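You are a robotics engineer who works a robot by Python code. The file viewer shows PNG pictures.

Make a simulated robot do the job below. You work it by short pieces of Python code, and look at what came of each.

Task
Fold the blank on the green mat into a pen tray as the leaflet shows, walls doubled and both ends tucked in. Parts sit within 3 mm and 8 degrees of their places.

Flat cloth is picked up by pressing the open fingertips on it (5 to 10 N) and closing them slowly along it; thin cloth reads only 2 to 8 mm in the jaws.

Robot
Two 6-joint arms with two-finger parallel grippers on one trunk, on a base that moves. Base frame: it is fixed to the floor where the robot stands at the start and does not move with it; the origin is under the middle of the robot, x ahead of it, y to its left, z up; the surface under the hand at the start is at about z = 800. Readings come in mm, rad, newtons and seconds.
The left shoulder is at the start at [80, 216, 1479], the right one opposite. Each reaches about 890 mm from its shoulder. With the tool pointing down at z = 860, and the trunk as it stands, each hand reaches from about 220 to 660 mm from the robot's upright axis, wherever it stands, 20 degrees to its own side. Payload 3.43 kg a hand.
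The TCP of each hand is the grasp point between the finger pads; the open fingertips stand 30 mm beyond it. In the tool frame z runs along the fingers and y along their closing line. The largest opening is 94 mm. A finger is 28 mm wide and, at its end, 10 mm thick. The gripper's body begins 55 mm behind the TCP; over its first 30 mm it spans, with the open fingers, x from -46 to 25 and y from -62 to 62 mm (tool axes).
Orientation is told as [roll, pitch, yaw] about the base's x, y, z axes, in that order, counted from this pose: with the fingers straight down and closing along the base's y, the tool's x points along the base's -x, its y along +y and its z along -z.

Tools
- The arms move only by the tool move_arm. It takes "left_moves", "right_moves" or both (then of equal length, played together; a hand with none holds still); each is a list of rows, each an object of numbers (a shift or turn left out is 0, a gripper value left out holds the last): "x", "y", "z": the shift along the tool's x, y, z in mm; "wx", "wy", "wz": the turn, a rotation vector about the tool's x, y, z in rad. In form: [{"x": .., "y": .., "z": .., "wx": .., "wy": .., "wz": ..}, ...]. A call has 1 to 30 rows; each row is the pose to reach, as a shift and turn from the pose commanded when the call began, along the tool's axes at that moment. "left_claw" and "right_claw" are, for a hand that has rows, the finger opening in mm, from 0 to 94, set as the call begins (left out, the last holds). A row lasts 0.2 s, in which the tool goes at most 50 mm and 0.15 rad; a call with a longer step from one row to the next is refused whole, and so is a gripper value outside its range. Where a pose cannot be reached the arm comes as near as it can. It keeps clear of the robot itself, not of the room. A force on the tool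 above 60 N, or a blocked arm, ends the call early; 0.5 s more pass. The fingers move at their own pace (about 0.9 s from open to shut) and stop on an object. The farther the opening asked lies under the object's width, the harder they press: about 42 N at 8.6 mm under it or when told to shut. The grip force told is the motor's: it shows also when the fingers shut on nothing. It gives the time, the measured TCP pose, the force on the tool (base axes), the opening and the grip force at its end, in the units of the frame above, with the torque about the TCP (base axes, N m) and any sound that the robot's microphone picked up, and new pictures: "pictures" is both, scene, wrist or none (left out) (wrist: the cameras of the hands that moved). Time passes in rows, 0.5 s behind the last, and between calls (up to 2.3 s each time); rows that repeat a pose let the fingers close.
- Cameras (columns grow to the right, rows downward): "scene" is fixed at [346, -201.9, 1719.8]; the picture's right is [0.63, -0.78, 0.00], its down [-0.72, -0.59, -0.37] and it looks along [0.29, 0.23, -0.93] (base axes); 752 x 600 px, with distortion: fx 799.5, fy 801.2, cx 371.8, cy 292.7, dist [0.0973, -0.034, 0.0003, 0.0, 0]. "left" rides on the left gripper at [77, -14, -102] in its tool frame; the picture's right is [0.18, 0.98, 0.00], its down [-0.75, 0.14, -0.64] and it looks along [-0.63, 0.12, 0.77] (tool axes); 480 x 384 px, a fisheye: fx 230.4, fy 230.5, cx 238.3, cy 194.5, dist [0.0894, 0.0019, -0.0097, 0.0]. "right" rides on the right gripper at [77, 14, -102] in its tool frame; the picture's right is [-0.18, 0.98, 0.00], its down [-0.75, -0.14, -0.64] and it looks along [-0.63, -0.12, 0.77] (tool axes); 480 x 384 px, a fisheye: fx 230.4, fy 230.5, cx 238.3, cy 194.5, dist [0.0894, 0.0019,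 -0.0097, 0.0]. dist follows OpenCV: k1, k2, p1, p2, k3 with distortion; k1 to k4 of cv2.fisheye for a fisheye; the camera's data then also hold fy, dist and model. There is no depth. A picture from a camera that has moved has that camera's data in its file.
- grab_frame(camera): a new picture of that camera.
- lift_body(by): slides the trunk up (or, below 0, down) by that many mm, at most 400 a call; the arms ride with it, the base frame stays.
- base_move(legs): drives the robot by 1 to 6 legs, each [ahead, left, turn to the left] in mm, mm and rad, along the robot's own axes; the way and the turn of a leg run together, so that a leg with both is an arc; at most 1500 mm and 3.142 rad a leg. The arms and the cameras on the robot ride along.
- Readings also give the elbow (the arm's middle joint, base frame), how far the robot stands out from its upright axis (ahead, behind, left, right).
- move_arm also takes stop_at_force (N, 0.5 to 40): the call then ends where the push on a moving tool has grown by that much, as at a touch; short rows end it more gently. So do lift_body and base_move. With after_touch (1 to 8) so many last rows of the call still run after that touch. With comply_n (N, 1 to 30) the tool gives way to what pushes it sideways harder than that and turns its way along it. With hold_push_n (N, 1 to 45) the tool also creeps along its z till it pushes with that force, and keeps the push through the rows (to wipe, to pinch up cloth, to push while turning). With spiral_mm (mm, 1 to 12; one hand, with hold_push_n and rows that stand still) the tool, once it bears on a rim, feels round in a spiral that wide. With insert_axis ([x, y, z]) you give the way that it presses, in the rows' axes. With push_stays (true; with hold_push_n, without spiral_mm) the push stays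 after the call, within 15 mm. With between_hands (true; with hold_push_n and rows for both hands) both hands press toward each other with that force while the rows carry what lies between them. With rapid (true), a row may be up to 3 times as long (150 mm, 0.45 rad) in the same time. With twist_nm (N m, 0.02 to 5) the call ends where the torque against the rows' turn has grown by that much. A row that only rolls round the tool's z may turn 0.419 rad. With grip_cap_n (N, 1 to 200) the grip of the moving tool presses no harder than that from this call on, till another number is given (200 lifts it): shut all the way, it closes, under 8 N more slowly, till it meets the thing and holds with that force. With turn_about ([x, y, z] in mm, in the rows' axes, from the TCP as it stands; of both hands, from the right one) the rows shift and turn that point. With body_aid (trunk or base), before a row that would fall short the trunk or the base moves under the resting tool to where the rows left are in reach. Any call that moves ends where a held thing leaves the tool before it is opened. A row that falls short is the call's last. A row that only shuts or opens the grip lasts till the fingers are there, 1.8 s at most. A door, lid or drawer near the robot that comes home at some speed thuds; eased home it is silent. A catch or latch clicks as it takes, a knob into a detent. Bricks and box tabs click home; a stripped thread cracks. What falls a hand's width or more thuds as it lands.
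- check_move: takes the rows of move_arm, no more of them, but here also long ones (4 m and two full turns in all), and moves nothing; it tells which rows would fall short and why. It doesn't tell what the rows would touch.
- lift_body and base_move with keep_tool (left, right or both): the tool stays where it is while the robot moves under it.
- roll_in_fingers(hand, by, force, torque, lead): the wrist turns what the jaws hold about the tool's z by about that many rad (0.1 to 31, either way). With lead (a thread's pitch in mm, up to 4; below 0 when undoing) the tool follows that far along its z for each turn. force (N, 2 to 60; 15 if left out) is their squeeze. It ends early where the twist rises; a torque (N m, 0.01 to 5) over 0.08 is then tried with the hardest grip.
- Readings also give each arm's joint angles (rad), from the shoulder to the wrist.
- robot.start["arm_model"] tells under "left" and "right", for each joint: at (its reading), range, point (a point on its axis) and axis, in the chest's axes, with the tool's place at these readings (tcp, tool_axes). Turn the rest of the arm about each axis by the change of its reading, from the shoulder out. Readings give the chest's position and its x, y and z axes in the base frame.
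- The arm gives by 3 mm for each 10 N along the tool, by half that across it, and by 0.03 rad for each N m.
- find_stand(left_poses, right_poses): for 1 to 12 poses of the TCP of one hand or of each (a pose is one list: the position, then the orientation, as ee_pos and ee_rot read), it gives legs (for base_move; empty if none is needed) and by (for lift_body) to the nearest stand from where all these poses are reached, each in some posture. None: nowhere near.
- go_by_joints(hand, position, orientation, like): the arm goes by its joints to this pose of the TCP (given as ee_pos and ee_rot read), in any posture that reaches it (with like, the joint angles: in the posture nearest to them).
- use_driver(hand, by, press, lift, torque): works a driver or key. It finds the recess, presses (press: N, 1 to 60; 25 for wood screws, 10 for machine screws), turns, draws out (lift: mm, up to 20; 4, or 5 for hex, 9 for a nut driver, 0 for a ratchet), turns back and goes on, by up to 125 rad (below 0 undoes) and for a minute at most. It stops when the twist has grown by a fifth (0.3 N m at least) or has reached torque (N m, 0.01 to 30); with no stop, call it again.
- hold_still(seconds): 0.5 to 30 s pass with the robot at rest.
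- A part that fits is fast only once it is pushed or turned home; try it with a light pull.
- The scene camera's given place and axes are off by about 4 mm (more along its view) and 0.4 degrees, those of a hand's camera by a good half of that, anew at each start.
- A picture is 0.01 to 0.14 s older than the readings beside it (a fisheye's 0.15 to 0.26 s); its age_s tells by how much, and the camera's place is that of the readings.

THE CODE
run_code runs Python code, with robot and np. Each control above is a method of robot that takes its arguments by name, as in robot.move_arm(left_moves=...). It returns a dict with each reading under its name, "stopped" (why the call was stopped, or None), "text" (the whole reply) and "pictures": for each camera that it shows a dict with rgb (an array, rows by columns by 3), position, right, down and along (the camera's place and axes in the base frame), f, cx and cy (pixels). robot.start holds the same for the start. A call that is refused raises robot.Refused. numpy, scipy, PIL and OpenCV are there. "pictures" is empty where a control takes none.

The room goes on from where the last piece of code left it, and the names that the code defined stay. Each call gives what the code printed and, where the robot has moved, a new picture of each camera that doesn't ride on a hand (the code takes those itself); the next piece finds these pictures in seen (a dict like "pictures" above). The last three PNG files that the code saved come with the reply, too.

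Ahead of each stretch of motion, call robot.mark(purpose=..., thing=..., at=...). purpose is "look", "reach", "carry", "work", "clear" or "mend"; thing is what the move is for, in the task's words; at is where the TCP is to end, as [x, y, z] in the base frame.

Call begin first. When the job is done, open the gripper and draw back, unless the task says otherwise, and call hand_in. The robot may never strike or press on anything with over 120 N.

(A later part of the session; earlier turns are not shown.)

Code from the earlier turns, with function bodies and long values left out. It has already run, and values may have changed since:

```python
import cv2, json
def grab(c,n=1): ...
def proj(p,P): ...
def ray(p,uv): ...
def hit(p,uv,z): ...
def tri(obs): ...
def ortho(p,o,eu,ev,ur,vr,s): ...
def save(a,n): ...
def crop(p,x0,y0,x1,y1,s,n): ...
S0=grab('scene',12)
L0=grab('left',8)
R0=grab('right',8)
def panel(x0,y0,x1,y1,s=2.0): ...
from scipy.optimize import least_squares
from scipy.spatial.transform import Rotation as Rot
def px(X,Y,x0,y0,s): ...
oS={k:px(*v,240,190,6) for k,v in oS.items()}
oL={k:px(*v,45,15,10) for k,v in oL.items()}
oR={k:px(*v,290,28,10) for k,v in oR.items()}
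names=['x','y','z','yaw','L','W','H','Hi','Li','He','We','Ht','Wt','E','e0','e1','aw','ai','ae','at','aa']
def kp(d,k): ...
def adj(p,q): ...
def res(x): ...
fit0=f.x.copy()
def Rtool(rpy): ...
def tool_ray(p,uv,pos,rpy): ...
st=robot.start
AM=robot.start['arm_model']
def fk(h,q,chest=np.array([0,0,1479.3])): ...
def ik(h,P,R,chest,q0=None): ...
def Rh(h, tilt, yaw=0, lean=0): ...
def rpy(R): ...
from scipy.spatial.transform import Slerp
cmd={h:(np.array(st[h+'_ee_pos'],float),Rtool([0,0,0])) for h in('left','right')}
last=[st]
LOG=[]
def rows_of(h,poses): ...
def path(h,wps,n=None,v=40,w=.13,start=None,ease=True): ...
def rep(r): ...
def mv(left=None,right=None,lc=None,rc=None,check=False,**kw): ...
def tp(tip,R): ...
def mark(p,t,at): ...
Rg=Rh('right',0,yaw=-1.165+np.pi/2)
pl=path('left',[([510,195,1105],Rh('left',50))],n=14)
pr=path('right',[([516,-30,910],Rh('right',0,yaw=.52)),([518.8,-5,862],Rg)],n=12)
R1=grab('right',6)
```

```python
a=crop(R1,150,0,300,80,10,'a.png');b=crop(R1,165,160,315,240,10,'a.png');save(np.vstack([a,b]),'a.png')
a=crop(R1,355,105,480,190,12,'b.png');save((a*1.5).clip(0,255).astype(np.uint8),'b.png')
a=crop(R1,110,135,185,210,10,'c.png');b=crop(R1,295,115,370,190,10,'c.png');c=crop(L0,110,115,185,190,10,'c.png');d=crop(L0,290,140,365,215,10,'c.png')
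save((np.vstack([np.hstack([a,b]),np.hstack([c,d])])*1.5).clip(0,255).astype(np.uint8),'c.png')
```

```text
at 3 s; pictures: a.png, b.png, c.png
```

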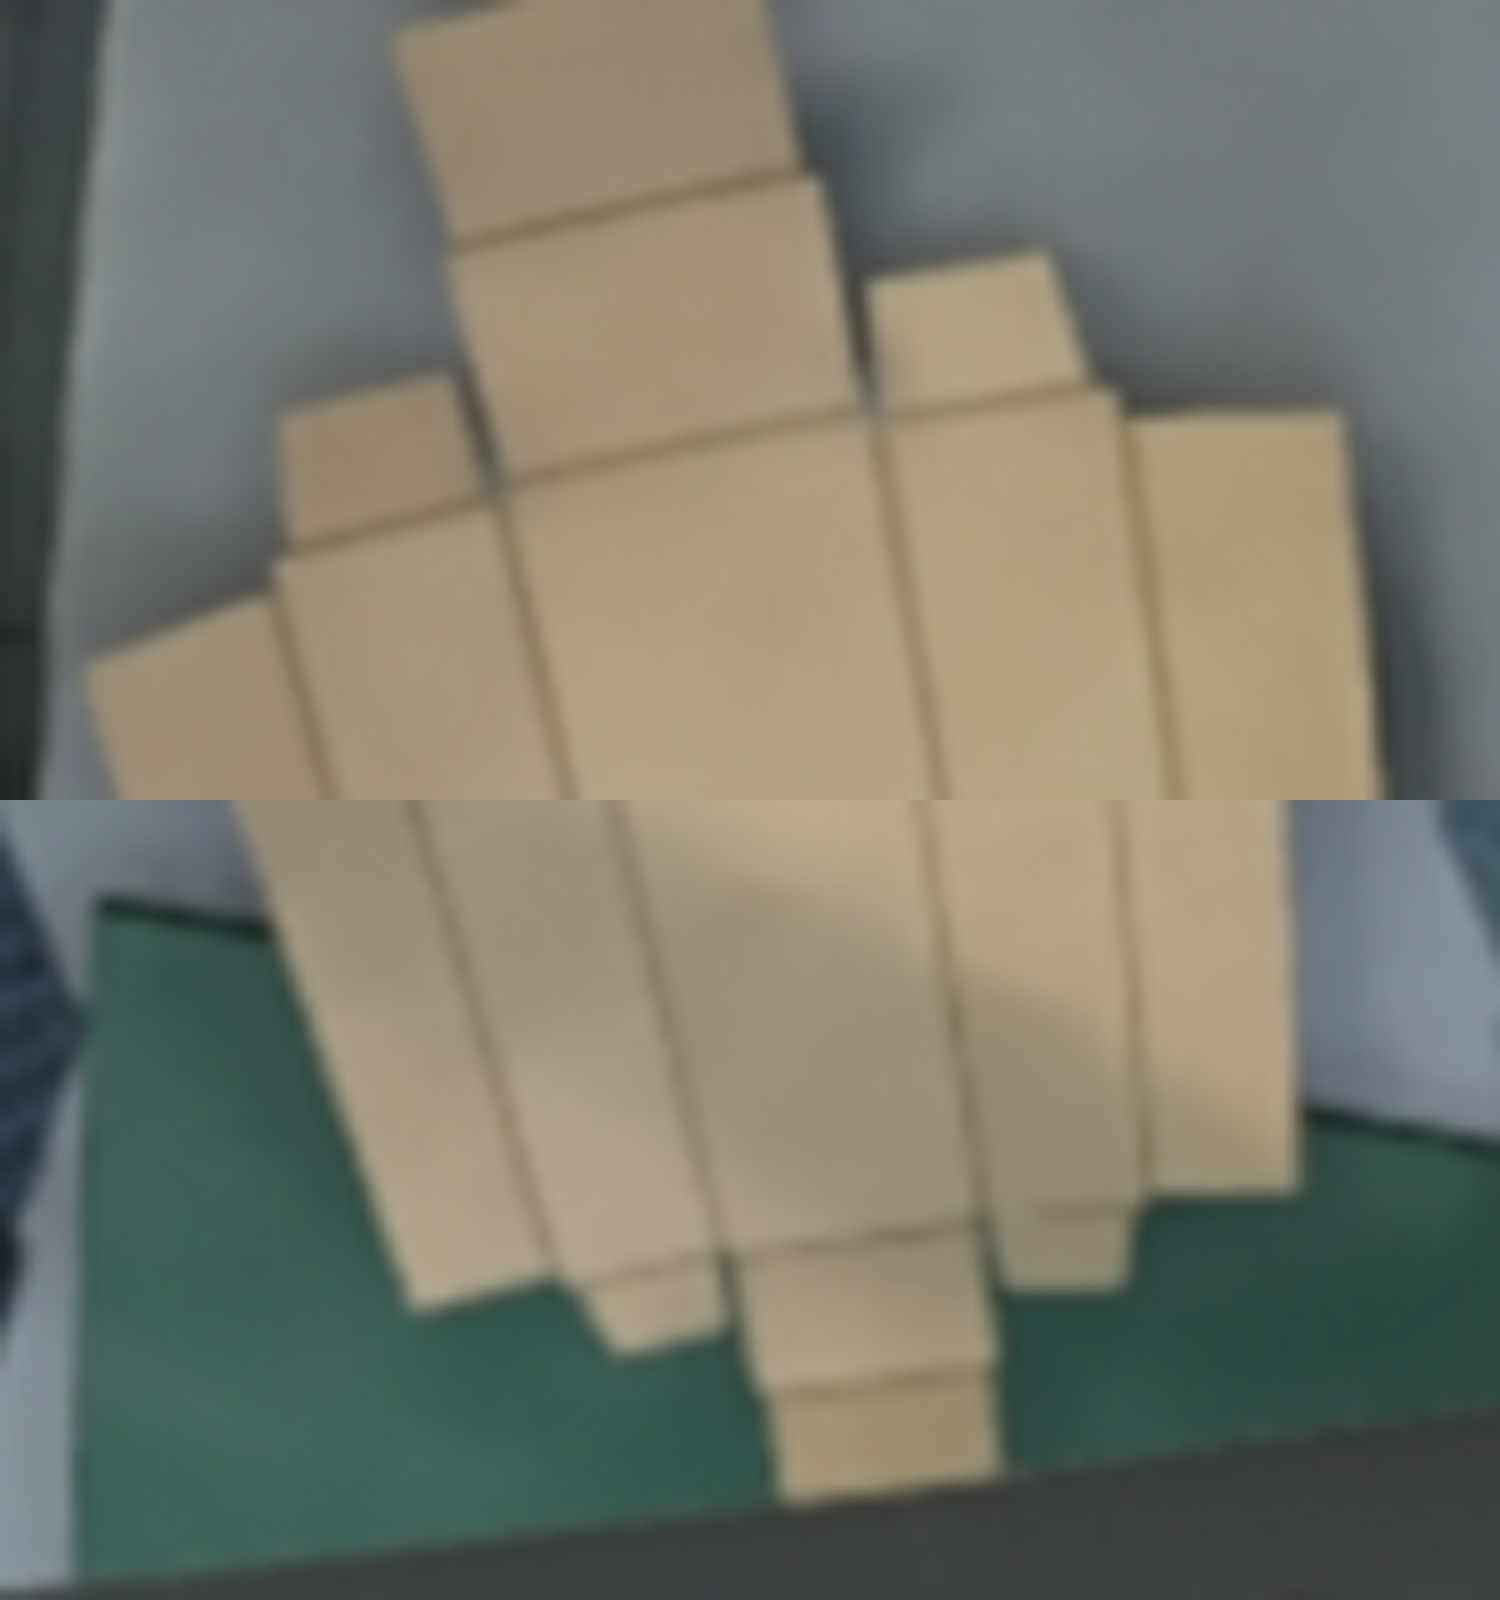

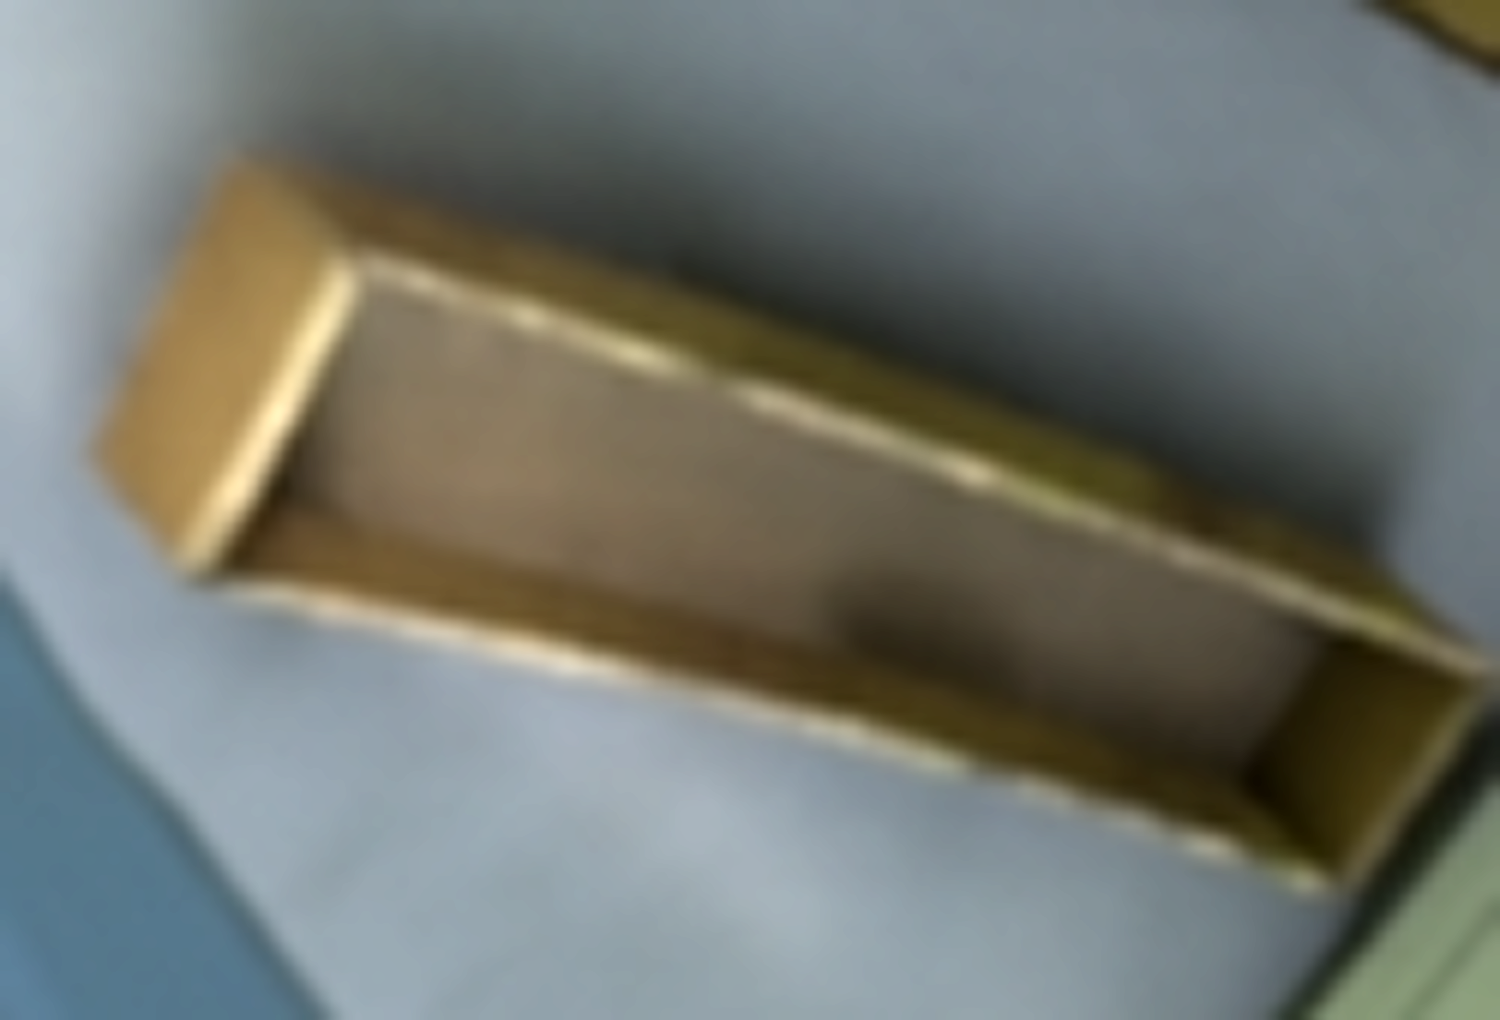

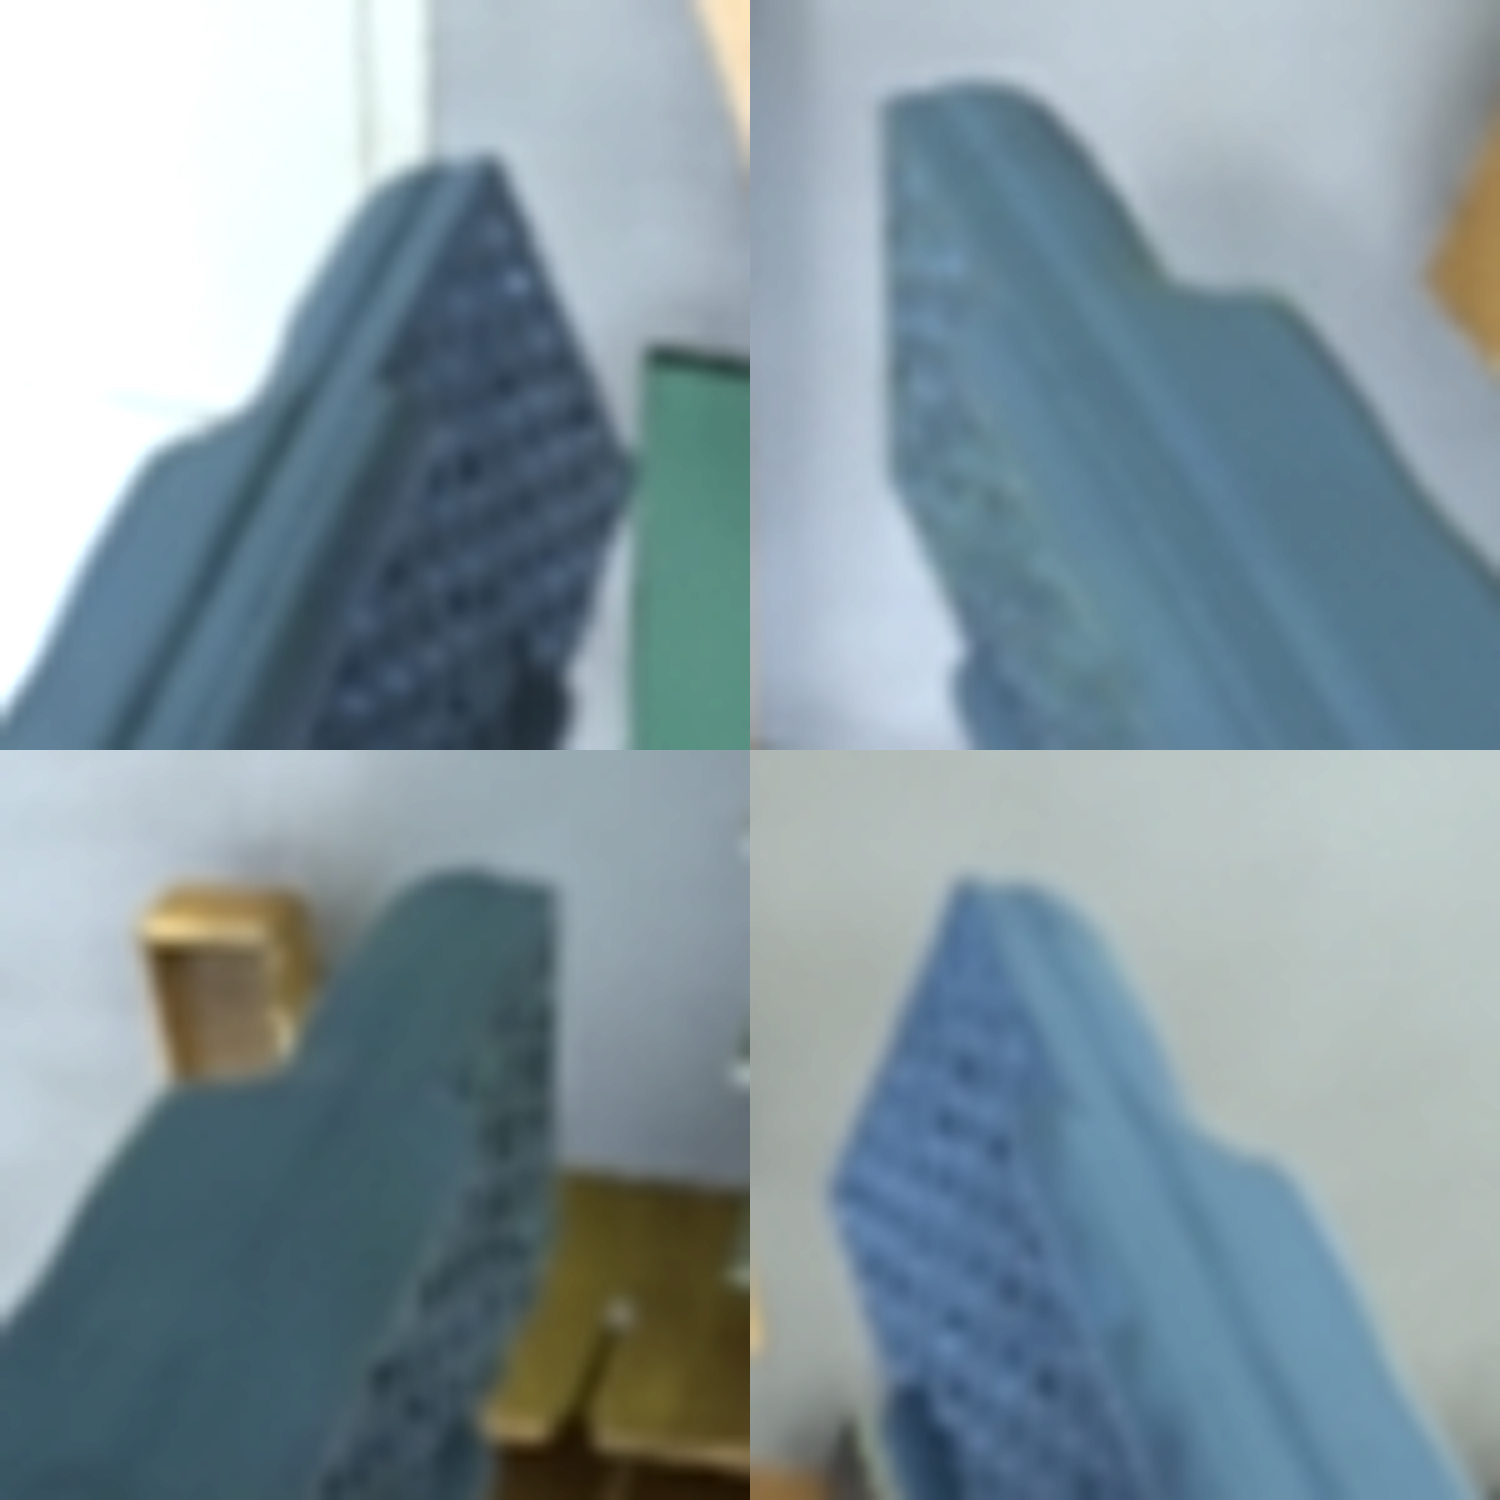

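```python
oR1={k:px(*v,150,0,10) for k,v in {('f',-1,-1):(496,494),('f',-1,1):(872,415),('w',-1,-1):(266,562),('w',-1,1):(1122,385),('i',-1,-1):(82,665),('i',-1,1):(1343,409),('e',-1,-1):(442,250),('e',-1,1):(820,170),('t',-1,-1):(391,33),('ao',-1,-1):(277,412),('ai',-1,-1):(450,370),('ai',-1,1):(866,278),('ao',-1,1):(1048,248)}.items()}
oR1.update({k:px(v[0],v[1]-800,165,160,10) for k,v in {('f',1,-1):(724,1253),('f',1,1):(986,1222),('w',1,-1):(560,1290),('w',1,1):(1150,1210),('i',1,-1):(411,1314),('i',1,1):(1302,1191),('e',1,-1):(758,1396),('e',1,1):(1000,1368),('ao',1,-1):(615,1358),('ai',1,-1):(730,1330),('ai',1,1):(1004,1290),('ao',1,1):(1126,1289)}.items()})
fR={(14,-47.05,30):px(495,150,110,135,10),(-14,-47.05,30):px(638,478,110,135,10),(14,47.05,30):px(880-750,100,295,115,10),(-14,47.05,30):px(888-750,478,295,115,10)}
fL={(14,-47.05,30):px(558,886-750,110,115,10),(-14,-47.05,30):px(555,1255-750,110,115,10),(14,47.05,30):px(958-750,874-750,290,140,10),(-14,47.05,30):px(826-750,1195-750,290,140,10)}
def nomM(h):
    s=1 if h=='left' else -1
    M=np.array([[s*.1838,.983,0],[-.7537,s*.141,-.642],[-.631,s*.118,.7667]]).T
    U,_,V=np.linalg.svd(M);return np.array([76.6,-s*14.3,-102.]),U@V
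def camof(p,h,pose,q):
    c,M=nomM(h);c=c+q[:3];M=Rot.from_rotvec(q[3:]).as_matrix()@M
    p=dict(p);p['position']=pose[0]+pose[1]@c;M=pose[1]@M;p['right'],p['down'],p['along']=M.T;return p
def pert(pose,q): return (pose[0]+q[:3],Rot.from_rotvec(q[3:]).as_matrix()@pose[1])
I4=(np.zeros(3),np.eye(3))
poses0=[(np.array([524.1,183.6,1039.8]),Rtool([0,0.001,-0.001])),(np.array([505.4,-174.8,1013.]),Rtool([0,0,0])),(np.array([518.75,-4.9,862.5]),Rot.from_rotvec([-.002,-.002,0]).as_matrix()@Rg)]
names2=names+['pitch','roll']
def kp2(d,k):
    P=kp(dict(d,x=0,y=0,z=0,yaw=0),k);return Rot.from_euler('xyz',[d['roll'],d['pitch'],d['yaw']]).apply(P)+[d['x'],d['y'],d['z']]
def res2(x):
    d=dict(zip(names2,x));n=len(names2);Q=x[n:].reshape(-1,6);r=[]
    cams=[(adj(S0,Q[0]),oS),(camof(L0,'left',pert(poses0[0],Q[3]),Q[1]),oL),(camof(R0,'right',pert(poses0[1],Q[4]),Q[2]),oR),(camof(R1,'right',pert(poses0[2],Q[5]),Q[2]),oR1)]
    K={k:kp2(d,k) for k in oL}
    for p,o in cams:r+=list(((proj(p,[K[k] for k in o])-np.array(list(o.values())))/.3).ravel())
    for p,o in[(camof(L0,'left',I4,Q[1]),fL),(camof(R0,'right',I4,Q[2]),fR)]:r+=list(((proj(p,list(o))-np.array(list(o.values())))/.5).ravel())
    for q,sp,sr in zip(Q,[3,2,2,.4,.4,.4],[.007,.004,.004,.002,.002,.002]):r+=list(q[:3]/sp)+list(q[3:]/sr)
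    return np.array(r)
f=least_squares(res2,list(fit0[:len(names)])+[0,0]+[0]*36); sd=np.sqrt(np.diag(np.linalg.inv(f.jac.T@f.jac)))
for n,v,s in zip(names2,f.x,sd):print(n,round(v,3),round(s,3))
Q=f.x[len(names2):].reshape(-1,6);print(Q*[1,1,1,57,57,57],np.sqrt(np.mean(f.fun**2)),f.fun[-52:-36])
D=dict(zip(names2,f.x));MQ={'scene':Q[0],'left':Q[1],'right':Q[2]}
pp=camof(R1,'right',I4,MQ['right'])
for XY in [(985,80),(1040,98),(1100,165),(1175,285),(1270,290),(1310,320),(1499,575)]:
    w=ray(pp,px(XY[0]-750,XY[1],295,115,10));o=pp['position'];print(o+w*(14-o[0])/w[0])
```

```text
x 520.607 0.394
y -7.009 0.395
z 801.516 0.757
yaw -1.168 0.002
L 133.77 0.259
W 24.437 0.172
H 15.21 0.12
Hi 13.854 0.124
Li 127.149 0.275
He 16.165 0.115
We 23.039 0.178
Ht 14.454 0.177
Wt 21.189 0.229
E 8.659 0.086
e0 1.229 0.117
e1 12.333 0.121
aw 0.135 0.015
ai 0.147 0.029
ae 0.224 0.018
at 0.28 0.037
aa 0.104 0.024
pitch -0.027 0.003
roll -0.009 0.004
[[-0.22 -0.7   0.18 -0.23 -0.1  -0.16]
 [ 0.54  1.31  1.27  0.01 -0.11  0.07]
 [-3.01  1.23  3.7  -0.04 -0.2  -0.24]
 [ 0.14 -0.21  0.16 -0.06 -0.03  0.05]
 [-0.13  0.06  0.    0.04  0.03 -0.04]
 [-0.01  0.16 -0.16 -0.05  0.01  0.08]] 0.8603090021344657 [ 0.51 -1.11  0.74 -0.17  0.13 -0.35 -0.88  1.36  0.47 -0.68  0.76  1.32 -0.26 -0.73 -0.89  0.94]
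[14.   53.82 30.45]
[14.   56.21 27.01]
[14.   56.71 17.45]
[14.   55.99  3.24]
[14.   60.55  1.6 ]
[14.   61.36 -1.74]
[ 14.    61.17 -23.84]
at 3 s; pictures: none, as the robot has not moved
```

```python
Rg=Rh('right',0,yaw=-1.168+np.pi/2)
r=mv(None,path('right',[tp([520.6,-7,801.8],Rg)],n=4),rc=90)
r=mv(None,[cmd['right']]*2,rc=77,grip_cap_n=6)
def pose_est(h):
    r=last[0];P=np.array(r[h+'_ee_pos']);R=Rtool(r[h+'_ee_rot']);return (P,R)
def look(h,n=5):
    p=grab(h,n)
    return adj(p,MQ['scene']) if h=='scene' else camof(p,h,pose_est(h),MQ[h])
R2=look('right');crop(R2,100,0,380,240,5,'a.png')
```

```text
t 4.2 stopped None chest z 1479.5 {"right joints allow a turn about the tool's z of": [1.396, -4.538]}
  left tip [ 524.14  183.2  1010.3 ] err [ 0.2 -0.4  0.3] [ 0.    0.11 -0.11] F [-0.1, 0.3, 0.1] T [-0.01, 0.02, 0.0] w 94.2 g 0.1
  right tip [521.37  -8.81 801.8 ] err [ 0.8 -1.8  0. ] [-0.02  0.05  0.11] F [-0.4, 0.0, 0.6] T [0.03, -0.01, 0.01] w 90.1 g 0.0
   ["right joints allow a turn about the tool's z of: [1.396, -4.538]"]
t 5.6 stopped None chest z 1479.5 {'left_mean force': [0.17, -0.05, 0.04], 'right_mean force': [0.02, -0.1, 0.8], "right joints allow a turn about the tool's z of": [1.396, -4.538]}
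  left tip [ 524.14  183.3  1010.1 ] err [ 0.2 -0.3  0.1] [ 0.    0.11 -0.11] F [-0.9, -0.2, 0.6] T [-0.03, 0.01, 0.01] w 94.2 g 0.1
  right tip [520.33  -7.59 801.  ] err [-0.3 -0.6 -0.8] [ 0.02 -0.05  0.11] F [0.1, 0.4, -0.1] T [0.01, 0.0, 0.01] w 74.5 g 0.3
   ['left_mean force: [0.17, -0.05, 0.04]', 'right_mean force: [0.02, -0.1, 0.8]', "right joints allow a turn about the tool's z of: [1.396, -4.538]"]
at 6 s; pictures: scene, a.png
```

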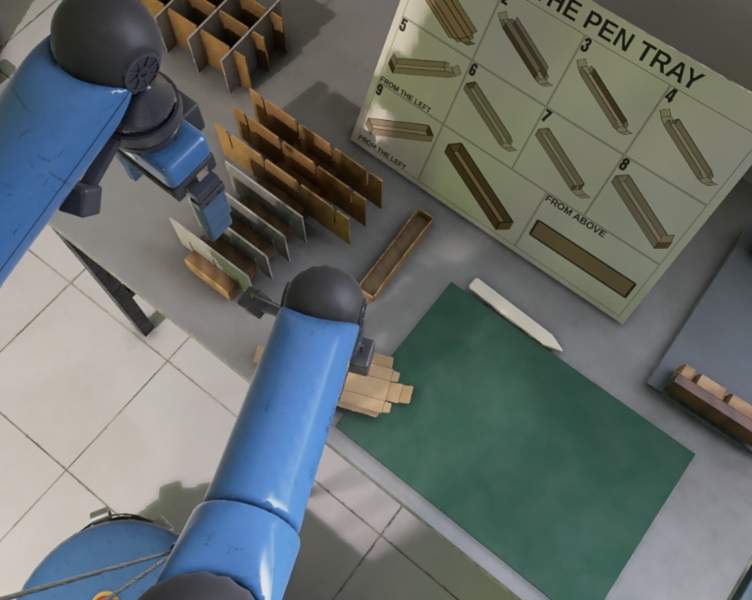

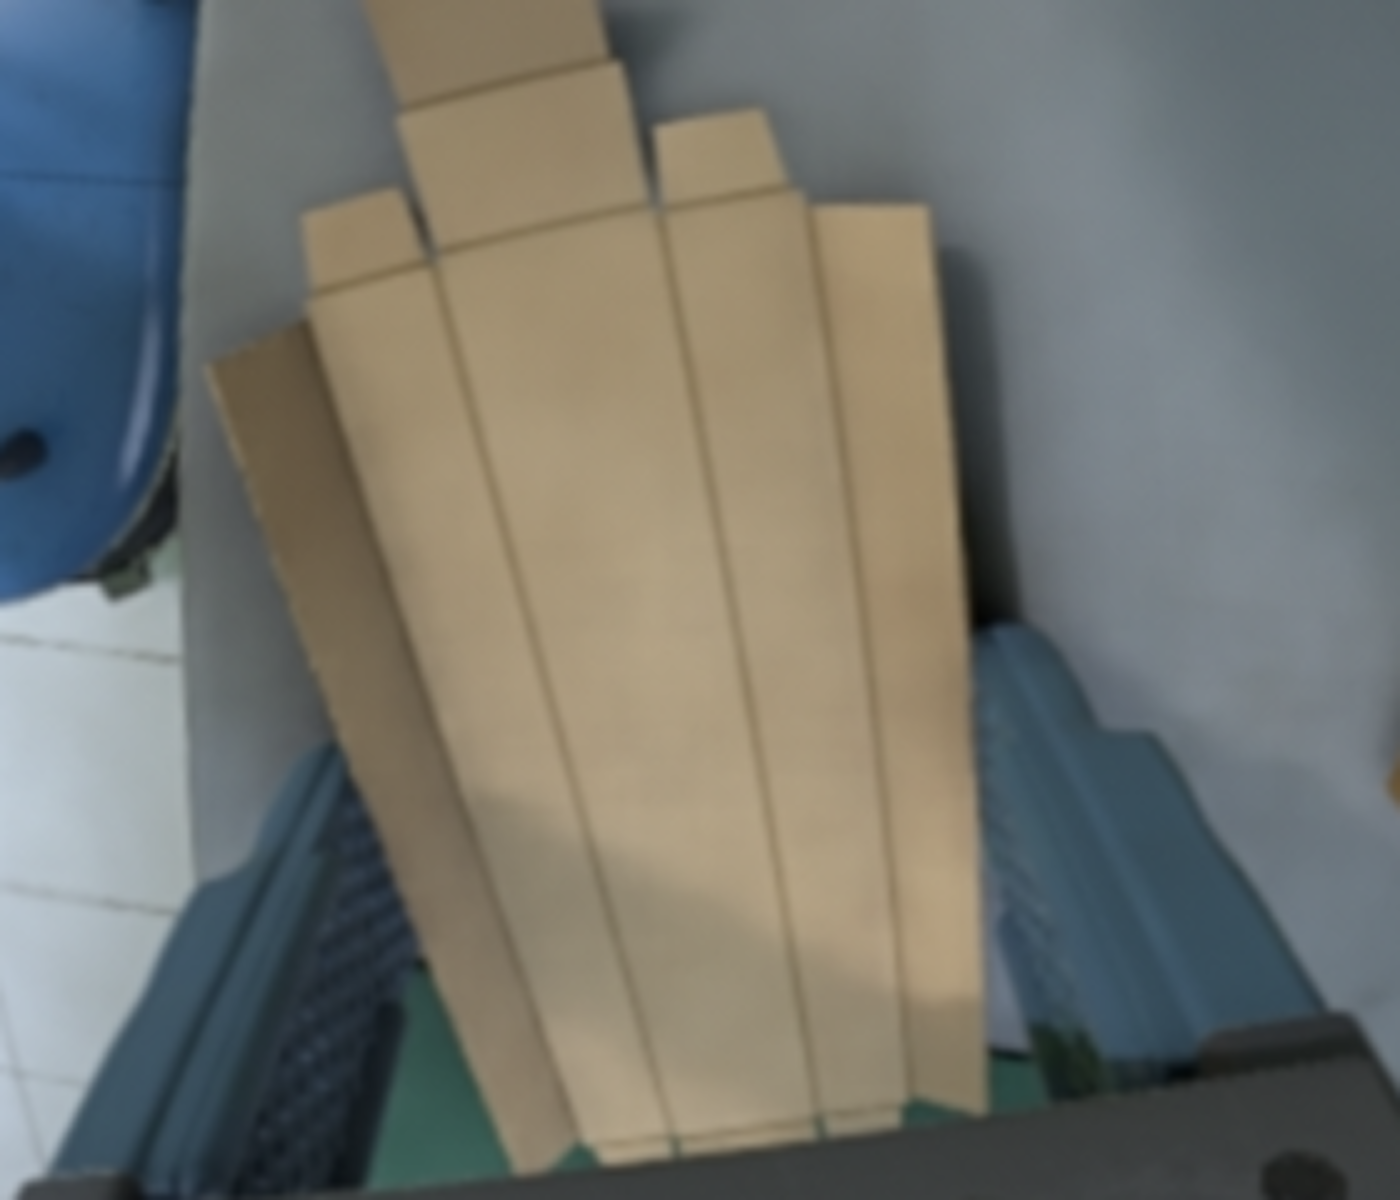

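```python
G=dict(L=133.8,W=24.4,H=15.2,Hi=13.9,Li=127.2,He=16.2,We=23.0,Ht=14.4,Wt=21.2,E=8.65,e0=1.2,e1=12.3)
state=dict(x=D['x'],y=D['y'],z=D['z'],yaw=np.degrees(D['yaw']),pitch=-1.5,roll=0,wN=7.7,wF=7.7,iN=8.4,iF=8.4,eL=13,eR=13,tL=16,tR=16,aLN=6,aLF=6,aRN=6,aRF=6)
def KP(d):
    K={};g=G;c=lambda a:np.cos(np.radians(a));sn=lambda a:np.sin(np.radians(a))
    for e,E in((-1,'L'),(1,'R')):
        for s,S in((-1,'N'),(1,'F')):
            aw=d['w'+S];wd=np.array([0,s*c(aw),sn(aw)]);wn=np.array([0,-s*sn(aw),c(aw)])
            f=np.array([e*g['L']/2,s*g['W']/2,0]);K['f'+E+S]=f;K['w'+E+S]=f+g['H']*wd
            a=aw+d['i'+S];P=f+g['H']*wd+g['Hi']*np.array([0,s*c(a),sn(a)]);P[0]=e*g['Li']/2;K['i'+E+S]=P
            P=f+g['H']*wd;P[0]=e*(g['L']/2-2.2);K['j'+E+S]=P
            ae=d['e'+E];P=np.array([e*(g['L']/2+g['He']*c(ae)),s*g['We']/2,g['He']*sn(ae)]);K['e'+E+S]=P
            K['b'+E+S]=np.array([e*g['L']/2,s*g['We']/2,0])
            a=ae+d['t'+E];P=P.copy();P[1]=s*g['Wt']/2
            P=P+.7*(np.array([-e*sn(ae),0,c(ae)])-np.array([-e*sn(a),0,c(a)]))
            K['s'+E+S]=P;K['t'+E+S]=P+g['Ht']*np.array([e*c(a),0,sn(a)])
            aa=d['a'+E+S];ed=g['E']*(c(aa)*np.array([e,0,0])+sn(aa)*wn)
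            K['ai'+E+S]=f+wd*g['e0']+ed;K['ao'+E+S]=f+wd*g['e1']+ed;K['ri'+E+S]=f+wd*.6;K['ro'+E+S]=f+wd*13.5
    R=Rot.from_euler('xyz',[d['roll'],d['pitch'],d['yaw']],degrees=True).as_matrix();o=np.array([d['x'],d['y'],d['z']])
    return {k:R@v+o for k,v in K.items()}
POLY=[['fLN','fLF','fRF','fRN']]+[['fL'+S,'wL'+S,'wR'+S,'fR'+S] for S in'NF']+[['jL'+S,'iL'+S,'iR'+S,'jR'+S] for S in'NF']+[['b'+E+'N','e'+E+'N','e'+E+'F','b'+E+'F'] for E in'LR']+[['s'+E+'N','t'+E+'N','t'+E+'F','s'+E+'F'] for E in'LR']+[[k+E+S for k in('ri','ai','ao','ro')] for E in'LR' for S in'NF']
def overlay(p,d,box,s,n=None,gain=1.3,draw=True):
    x0,y0,x1,y1=box;a=cv2.resize(p['f32'][y0:y1,x0:x1],None,fx=s,fy=s,interpolation=cv2.INTER_CUBIC);a=(a*gain).clip(0,255).astype(np.uint8)
    if draw:
        K=KP(d)
        for i,po in enumerate(POLY):
            pts=np.vstack([np.linspace(K[u],K[v],12) for u,v in zip(po,po[1:]+po[:1])])
            q=((proj(p,pts)-[x0,y0]+.5)*s-.5)
            cv2.polylines(a,[(q*16).astype(np.int32)],False,[(255,0,0),(0,0,255),(0,0,255),(0,255,255),(0,255,255),(255,0,255),(255,0,255),(0,255,0),(0,255,0)][i] if i<9 else (255,255,255),1,cv2.LINE_AA,4)
    if n:save(a,n)
    return a
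def fit(obs,free,d0=None,sig=None,show=True):
    d0=dict(d0 or state);sg=dict(x=5,y=5,z=2,yaw=3,pitch=1,roll=3);sg.update(sig or {})
    def r(x):
        K=KP(dict(d0,**dict(zip(free,x))));o=[]
        for p,ob in obs:o+=list(((proj(p,[K[k] for k in ob])-np.array(list(ob.values())))/.4).ravel())
        return np.r_[o,[(v-d0[k])/sg.get(k,60) for k,v in zip(free,x)]]
    f=least_squares(r,[d0[k] for k in free]);sd=np.sqrt(np.diag(np.linalg.inv(f.jac.T@f.jac)))
    if show:print(' '.join(f'{k}={v:.1f}({s:.1f})' for k,v,s in zip(free,f.x,sd)),'rms',np.sqrt(np.mean(f.fun**2)).round(2))
    return dict(d0,**dict(zip(free,f.x)))
def pk(d,x0,y0,s): return {k:px(*v,x0,y0,s) for k,v in d.items()}
POSE=['x','y','z','yaw','pitch','roll']
o=pk(dict(fLN=(432,257),fLF=(658,207),wLN=(302,301),wLF=(806,186),iLN=(208,365),iLF=(931,204),eLN=(395,113),eLF=(623,57),iRN=(522,1182),iRF=(989,1115),fRN=(673,1138),fRF=(819,1118),wRN=(585,1148),wRF=(909,1106),aoLN=(298,214),aiLN=(397,186),aiLF=(654,126),aoLF=(763,107)),100,0,5)
state=fit([(R2,o)],POSE+['wN','wF','iN','iF'])
R=Rot.from_euler('z',state['yaw'],degrees=True).as_matrix();K=KP(state)
for k in['iLN','iLF','iRN','iRF','wLN','wLF','fLN','fLF']:print(k,R.T@(K[k]-(pose_est('right')[0]-[0,0,30])))
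```

```text
x=519.3(0.1) y=-8.6(0.1) z=799.1(0.3) yaw=-66.8(0.1) pitch=-1.3(0.2) roll=-1.5(1.1) wN=-5.2(2.2) wF=2.1(2.6) iN=53.9(1.9) iF=33.0(2.6) rms 0.85
iLN [-63.25 -37.6    6.66]
iLF [-63.19  37.63   4.12]
iRN [ 63.92 -37.6    9.54]
iRF [63.97 37.63  6.99]
wLN [-66.31 -28.71  -4.1 ]
wLF [-66.32  26.05  -3.64]
fLN [-66.33 -13.54  -3.13]
fLF [-66.32  10.85  -3.79]
at 6 s; pictures: none, as the robot has not moved
```

```python
RV=Rh('right',0);LV=Rh('left',0)
p1=path('right',[tp([520.6,-7,813],Rg)],n=2)
p2=path('right',[tp([535,-200,813],RV)],n=8,start=p1[-1])
p3=path('right',[tp([535,-200,807],RV)],n=2,start=p2[-1])
mv(None,p1+p2+p3,check=True)
mark('carry','blank',p3[-1][0])
r=mv(None,p1+p2+p3,rc=70.5,grip_cap_n=200)
def pose_est(h,k=.35):
    r=last[0];P=np.array(r[h+'_ee_pos']);R=Rtool(r[h+'_ee_rot']);Pc,Rc=cmd[h]
    return (Pc+k*(P-Pc),Rot.from_rotvec(k*Rot.from_matrix(R@Rc.T).as_rotvec()).as_matrix()@Rc)
R2=look('right');crop(R2,100,0,380,240,5,'a.png')
```

```text
every row is in reach
t 8.5 stopped None chest z 1479.5 {"right joints allow a turn about the tool's z of": [1.396, -4.538]}
  left tip [ 524.04  183.2  1010.4 ] err [ 0.1 -0.4  0.4] [ 0.    0.11 -0.11] F [1.2, 0.5, -0.1] T [0.01, 0.03, 0.01] w 94.2 g 0.0
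  right tip [ 535.49 -199.86  808.1 ] err [0.4 0.2 1.1] [-0.11 -0.17  0.27] F [-0.7, 0.4, -0.4] T [-0.03, -0.01, 0.03] w 70.1 g 0.1
   ["right joints allow a turn about the tool's z of: [1.396, -4.538]"]
at 9 s; pictures: scene, a.png
```

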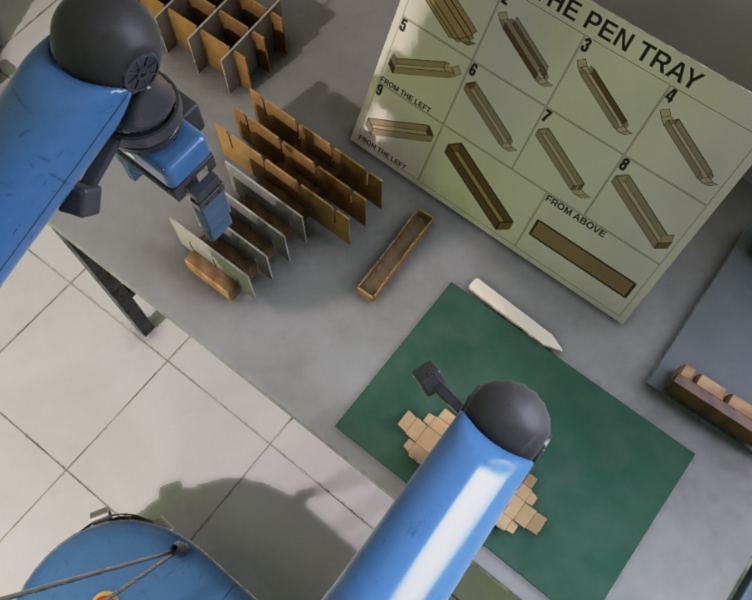

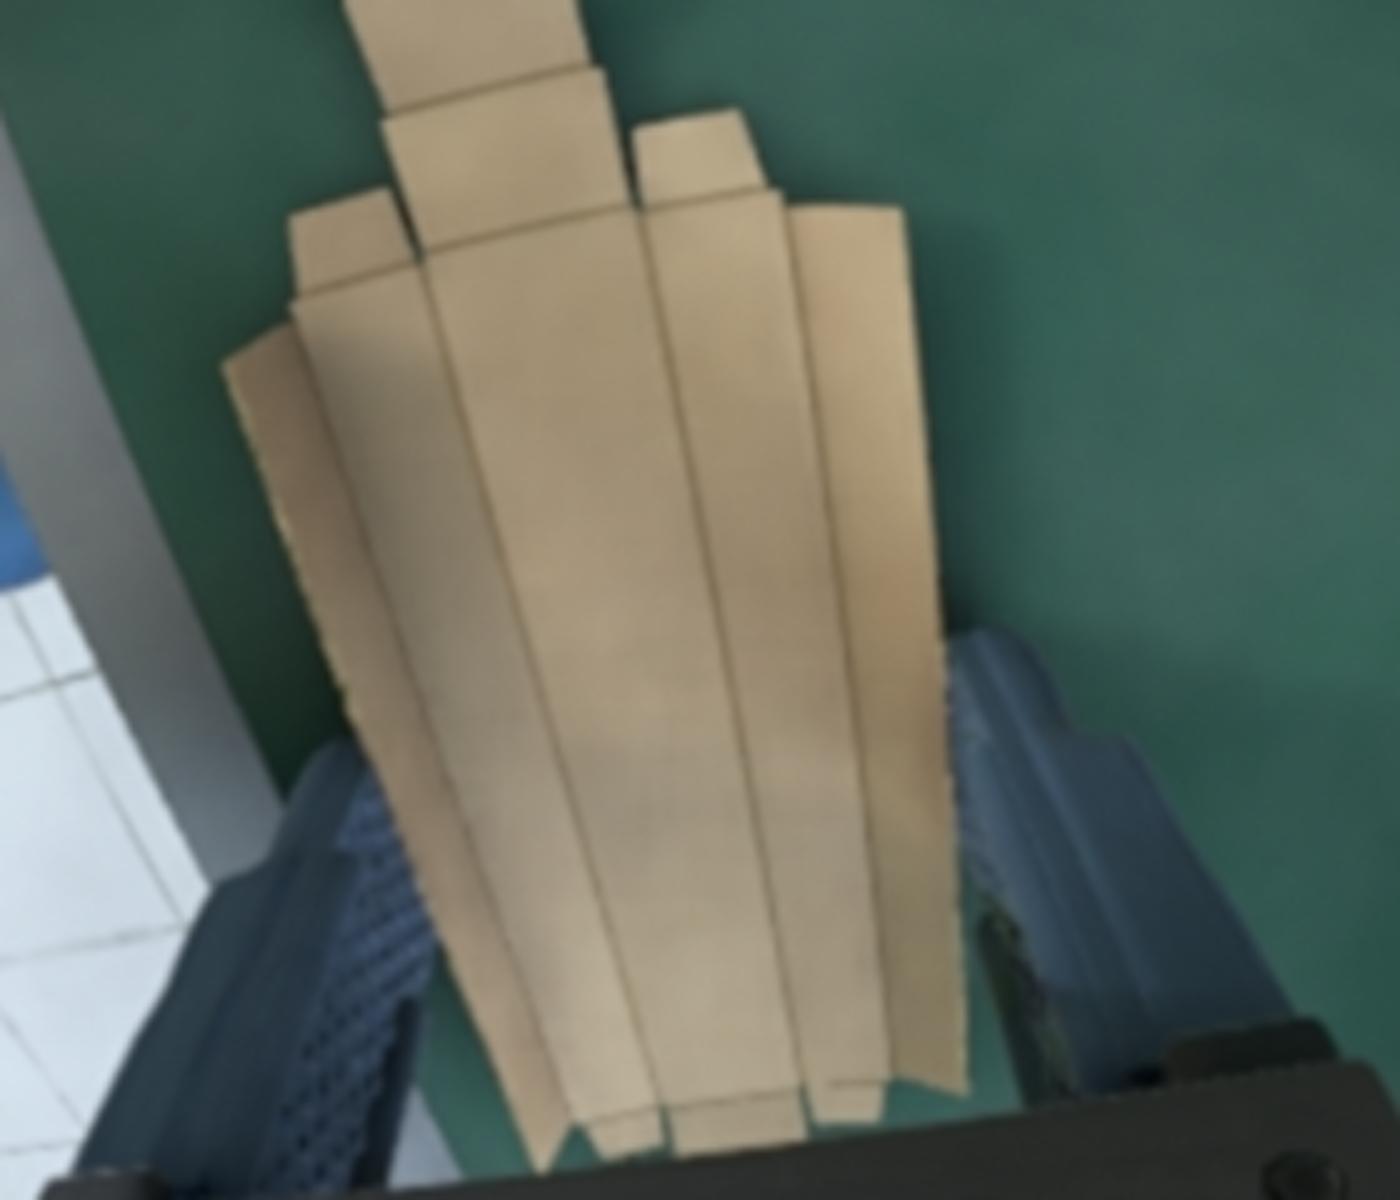

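```python
o=pk(dict(fLN=(419,258),fLF=(636,205),wLN=(288,303),wLF=(782,185),iLN=(221,365),iLF=(905,207),eLN=(381,118),eLF=(603,63),iRN=(542,1175),iRF=(968,1097),fRN=(661,1104),fRF=(804,1086),wRN=(576,1123),wRF=(892,1080),aoLN=(286,216),aiLN=(388,186),aiLF=(631,127),aoLF=(738,107),aoRN=(607,1161),aiRN=(664,1145),aiRF=(815,1122),aoRF=(881,1121)),100,0,5)
state.update(x=535,y=-200,z=802,yaw=-90,pitch=0,roll=0)
state=fit([(R2,o)],POSE+['wN','wF','iN','iF'])
K=KP(state)
for k in['iLN','iLF','iRN','iRF','wLN','wLF','fLN','fLF']:print(k,K[k])
overlay(R2,state,(100,0,380,240),5,'a.png')
```

```text
x=531.8(0.1) y=-200.3(0.1) z=799.9(0.2) yaw=-89.8(0.1) pitch=0.5(0.2) roll=-1.1(0.9) wN=7.5(2.1) wF=9.4(2.1) iN=63.8(1.8) iF=28.2(2.4) rms 0.82
iLN [ 500.08 -136.93  816.23]
iLF [ 569.92 -136.59  810.71]
iRN [ 500.62 -264.13  815.16]
iRF [ 570.45 -263.79  809.65]
wLN [ 504.28 -133.51  803.01]
wLF [ 558.74 -133.27  802.46]
fLN [ 519.31 -133.42  800.73]
fLF [ 543.7  -133.32  800.26]
at 9 s; pictures: a.png
```

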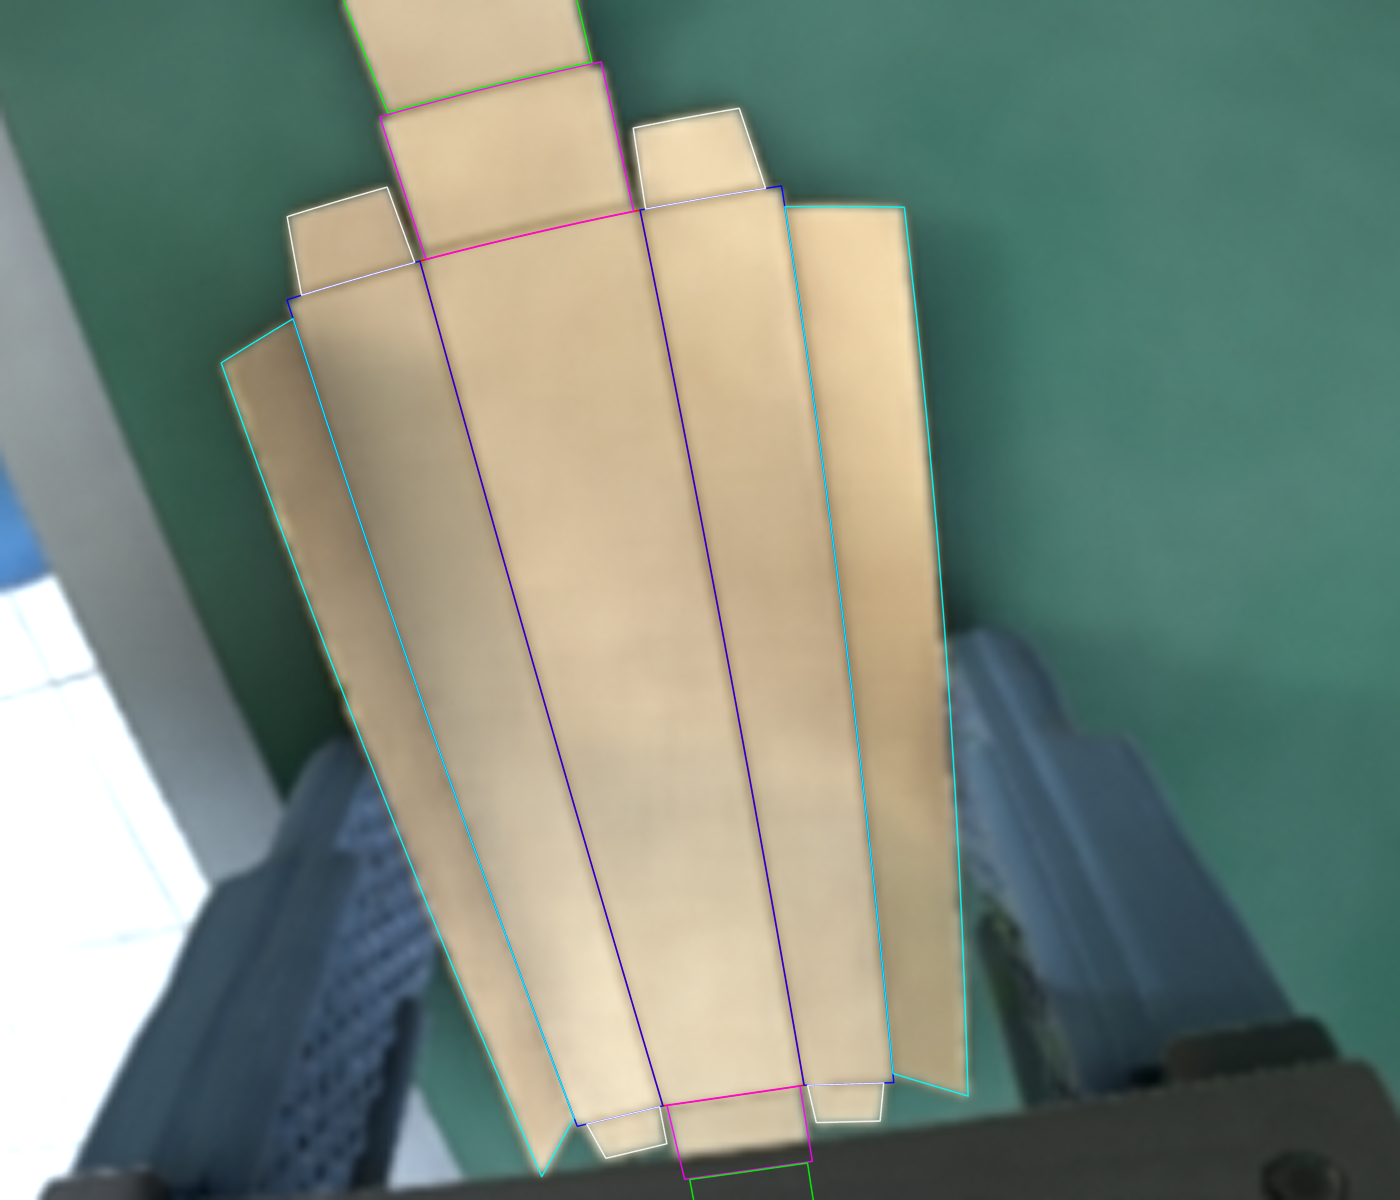

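```python
LH=Rh('left',52)
pl=path('left',[([535,110,1000],Rh('left',16,yaw=-1.08)),tp([532,-65,985],LH)],n=16)
pr=[cmd['right']]*6+path('right',[tp([531.8,-220,809],RV)],n=10)
mv(pl,pr,check=True)
for P,R in pl[::3]:print(ik('left',P,R,np.array([0,0,1479.3])))
```

```text
left hand would fall short: row 2 (row 2: joint 5 at its end (1 is at the shoulder); short by 8.0 mm and 0.07 rad; another posture of the arm reaches the last pose; with body_aid the robot looks for a place from which the rows are in reach)
(array([-0.08,  0.31, -0.  ,  1.67,  0.01, -2.01,  0.14]), np.float64(3.634020131774216e-26))
(array([-0.14,  0.41, -0.  ,  1.42,  0.12, -2.01,  0.55]), np.float64(8.183509878257689e-27))
(array([-0.15,  0.46, -0.  ,  1.28,  0.34, -1.96,  0.91]), np.float64(1.657504943201851e-26))
(array([-0.15,  0.44, -0.  ,  1.27,  0.57, -1.84,  1.24]), np.float64(4.5219428262038e-26))
(array([-0.17,  0.37,  0.  ,  1.3 ,  0.77, -1.66,  1.53]), np.float64(4.2364954726802647e-26))
(array([-0.21,  0.3 ,  0.  ,  1.34,  0.89, -1.45,  1.76]), np.float64(1.0781971278306893e-23))
at 9 s; pictures: scene
```

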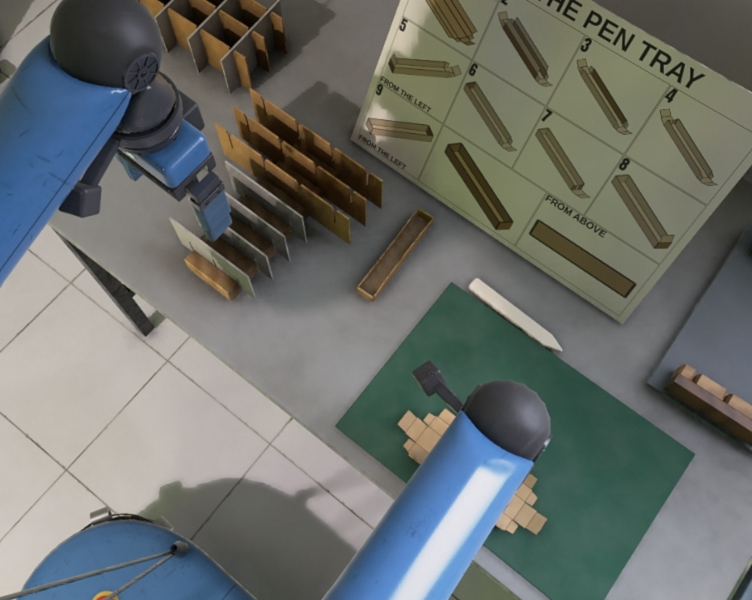

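```python
pl=path('left',[([545,115,990],Rh('left',13,yaw=-1.08)),tp([532,-65,980],LH)],n=16)
t=robot.check_move(left_moves=rows_of('left',pl),right_moves=rows_of('right',pr))['text'];print(t)
if 'every row' in t:
    mark('reach','floor of the blank',tp([532,-152,811],LH)[0])
    r=mv(pl,pr,lc=0,rc=88)
    r=robot.lift_body(by=-130,keep_tool='right')
    cmd['left']=(cmd['left'][0]+[0,0,-130],cmd['left'][1]);rep(r)
    R2=look('right');L2=look('left');overlay(R2,state,(100,0,380,240),5,'a.png');overlay(L2,state,(120,0,360,200),6,'b.png')
```

```text
every row is in reach
t 12.1 stopped None chest z 1479.5 {"left joints allow a turn about the tool's z of": [4.712, -1.222], "right joints allow a turn about the tool's z of": [1.396, -4.538]}
  left tip [531.26 -65.79 981.09] err [-0.7  -0.74  1.03] [-0.14  0.14  0.  ] F [0.2, 0.0, -0.6] T [0.0, 0.05, -0.01] w 0.0 g 24.7
  right tip [ 531.09 -220.16  809.3 ] err [-0.8 -0.1  0.3] [-0.11 -0.17  0.27] F [0.2, -0.3, 0.9] T [0.02, 0.01, -0.01] w 88.0 g 0.0
   ["left joints allow a turn about the tool's z of: [4.712, -1.222]", "right joints allow a turn about the tool's z of: [1.396, -4.538]"]
t 14.7 stopped None chest z 1349.7 {}
  left tip [531.03 -65.27 850.36] err [-0.9  -0.24  0.33] [-0.08  0.04 -0.15] F [-0.5, -0.8, -0.3] T [0.04, 0.01, -0.03] w 0.0 g 24.4
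  right tip [ 531.39 -221.66  811.  ] err [-0.5 -1.6  2. ] [-0.11 -0.17  0.27] F [0.2, 0.2, 0.0] T [0.04, 0.01, 0.02] w 88.0 g 0.0
at 15 s; pictures: scene, a.png, b.png
```

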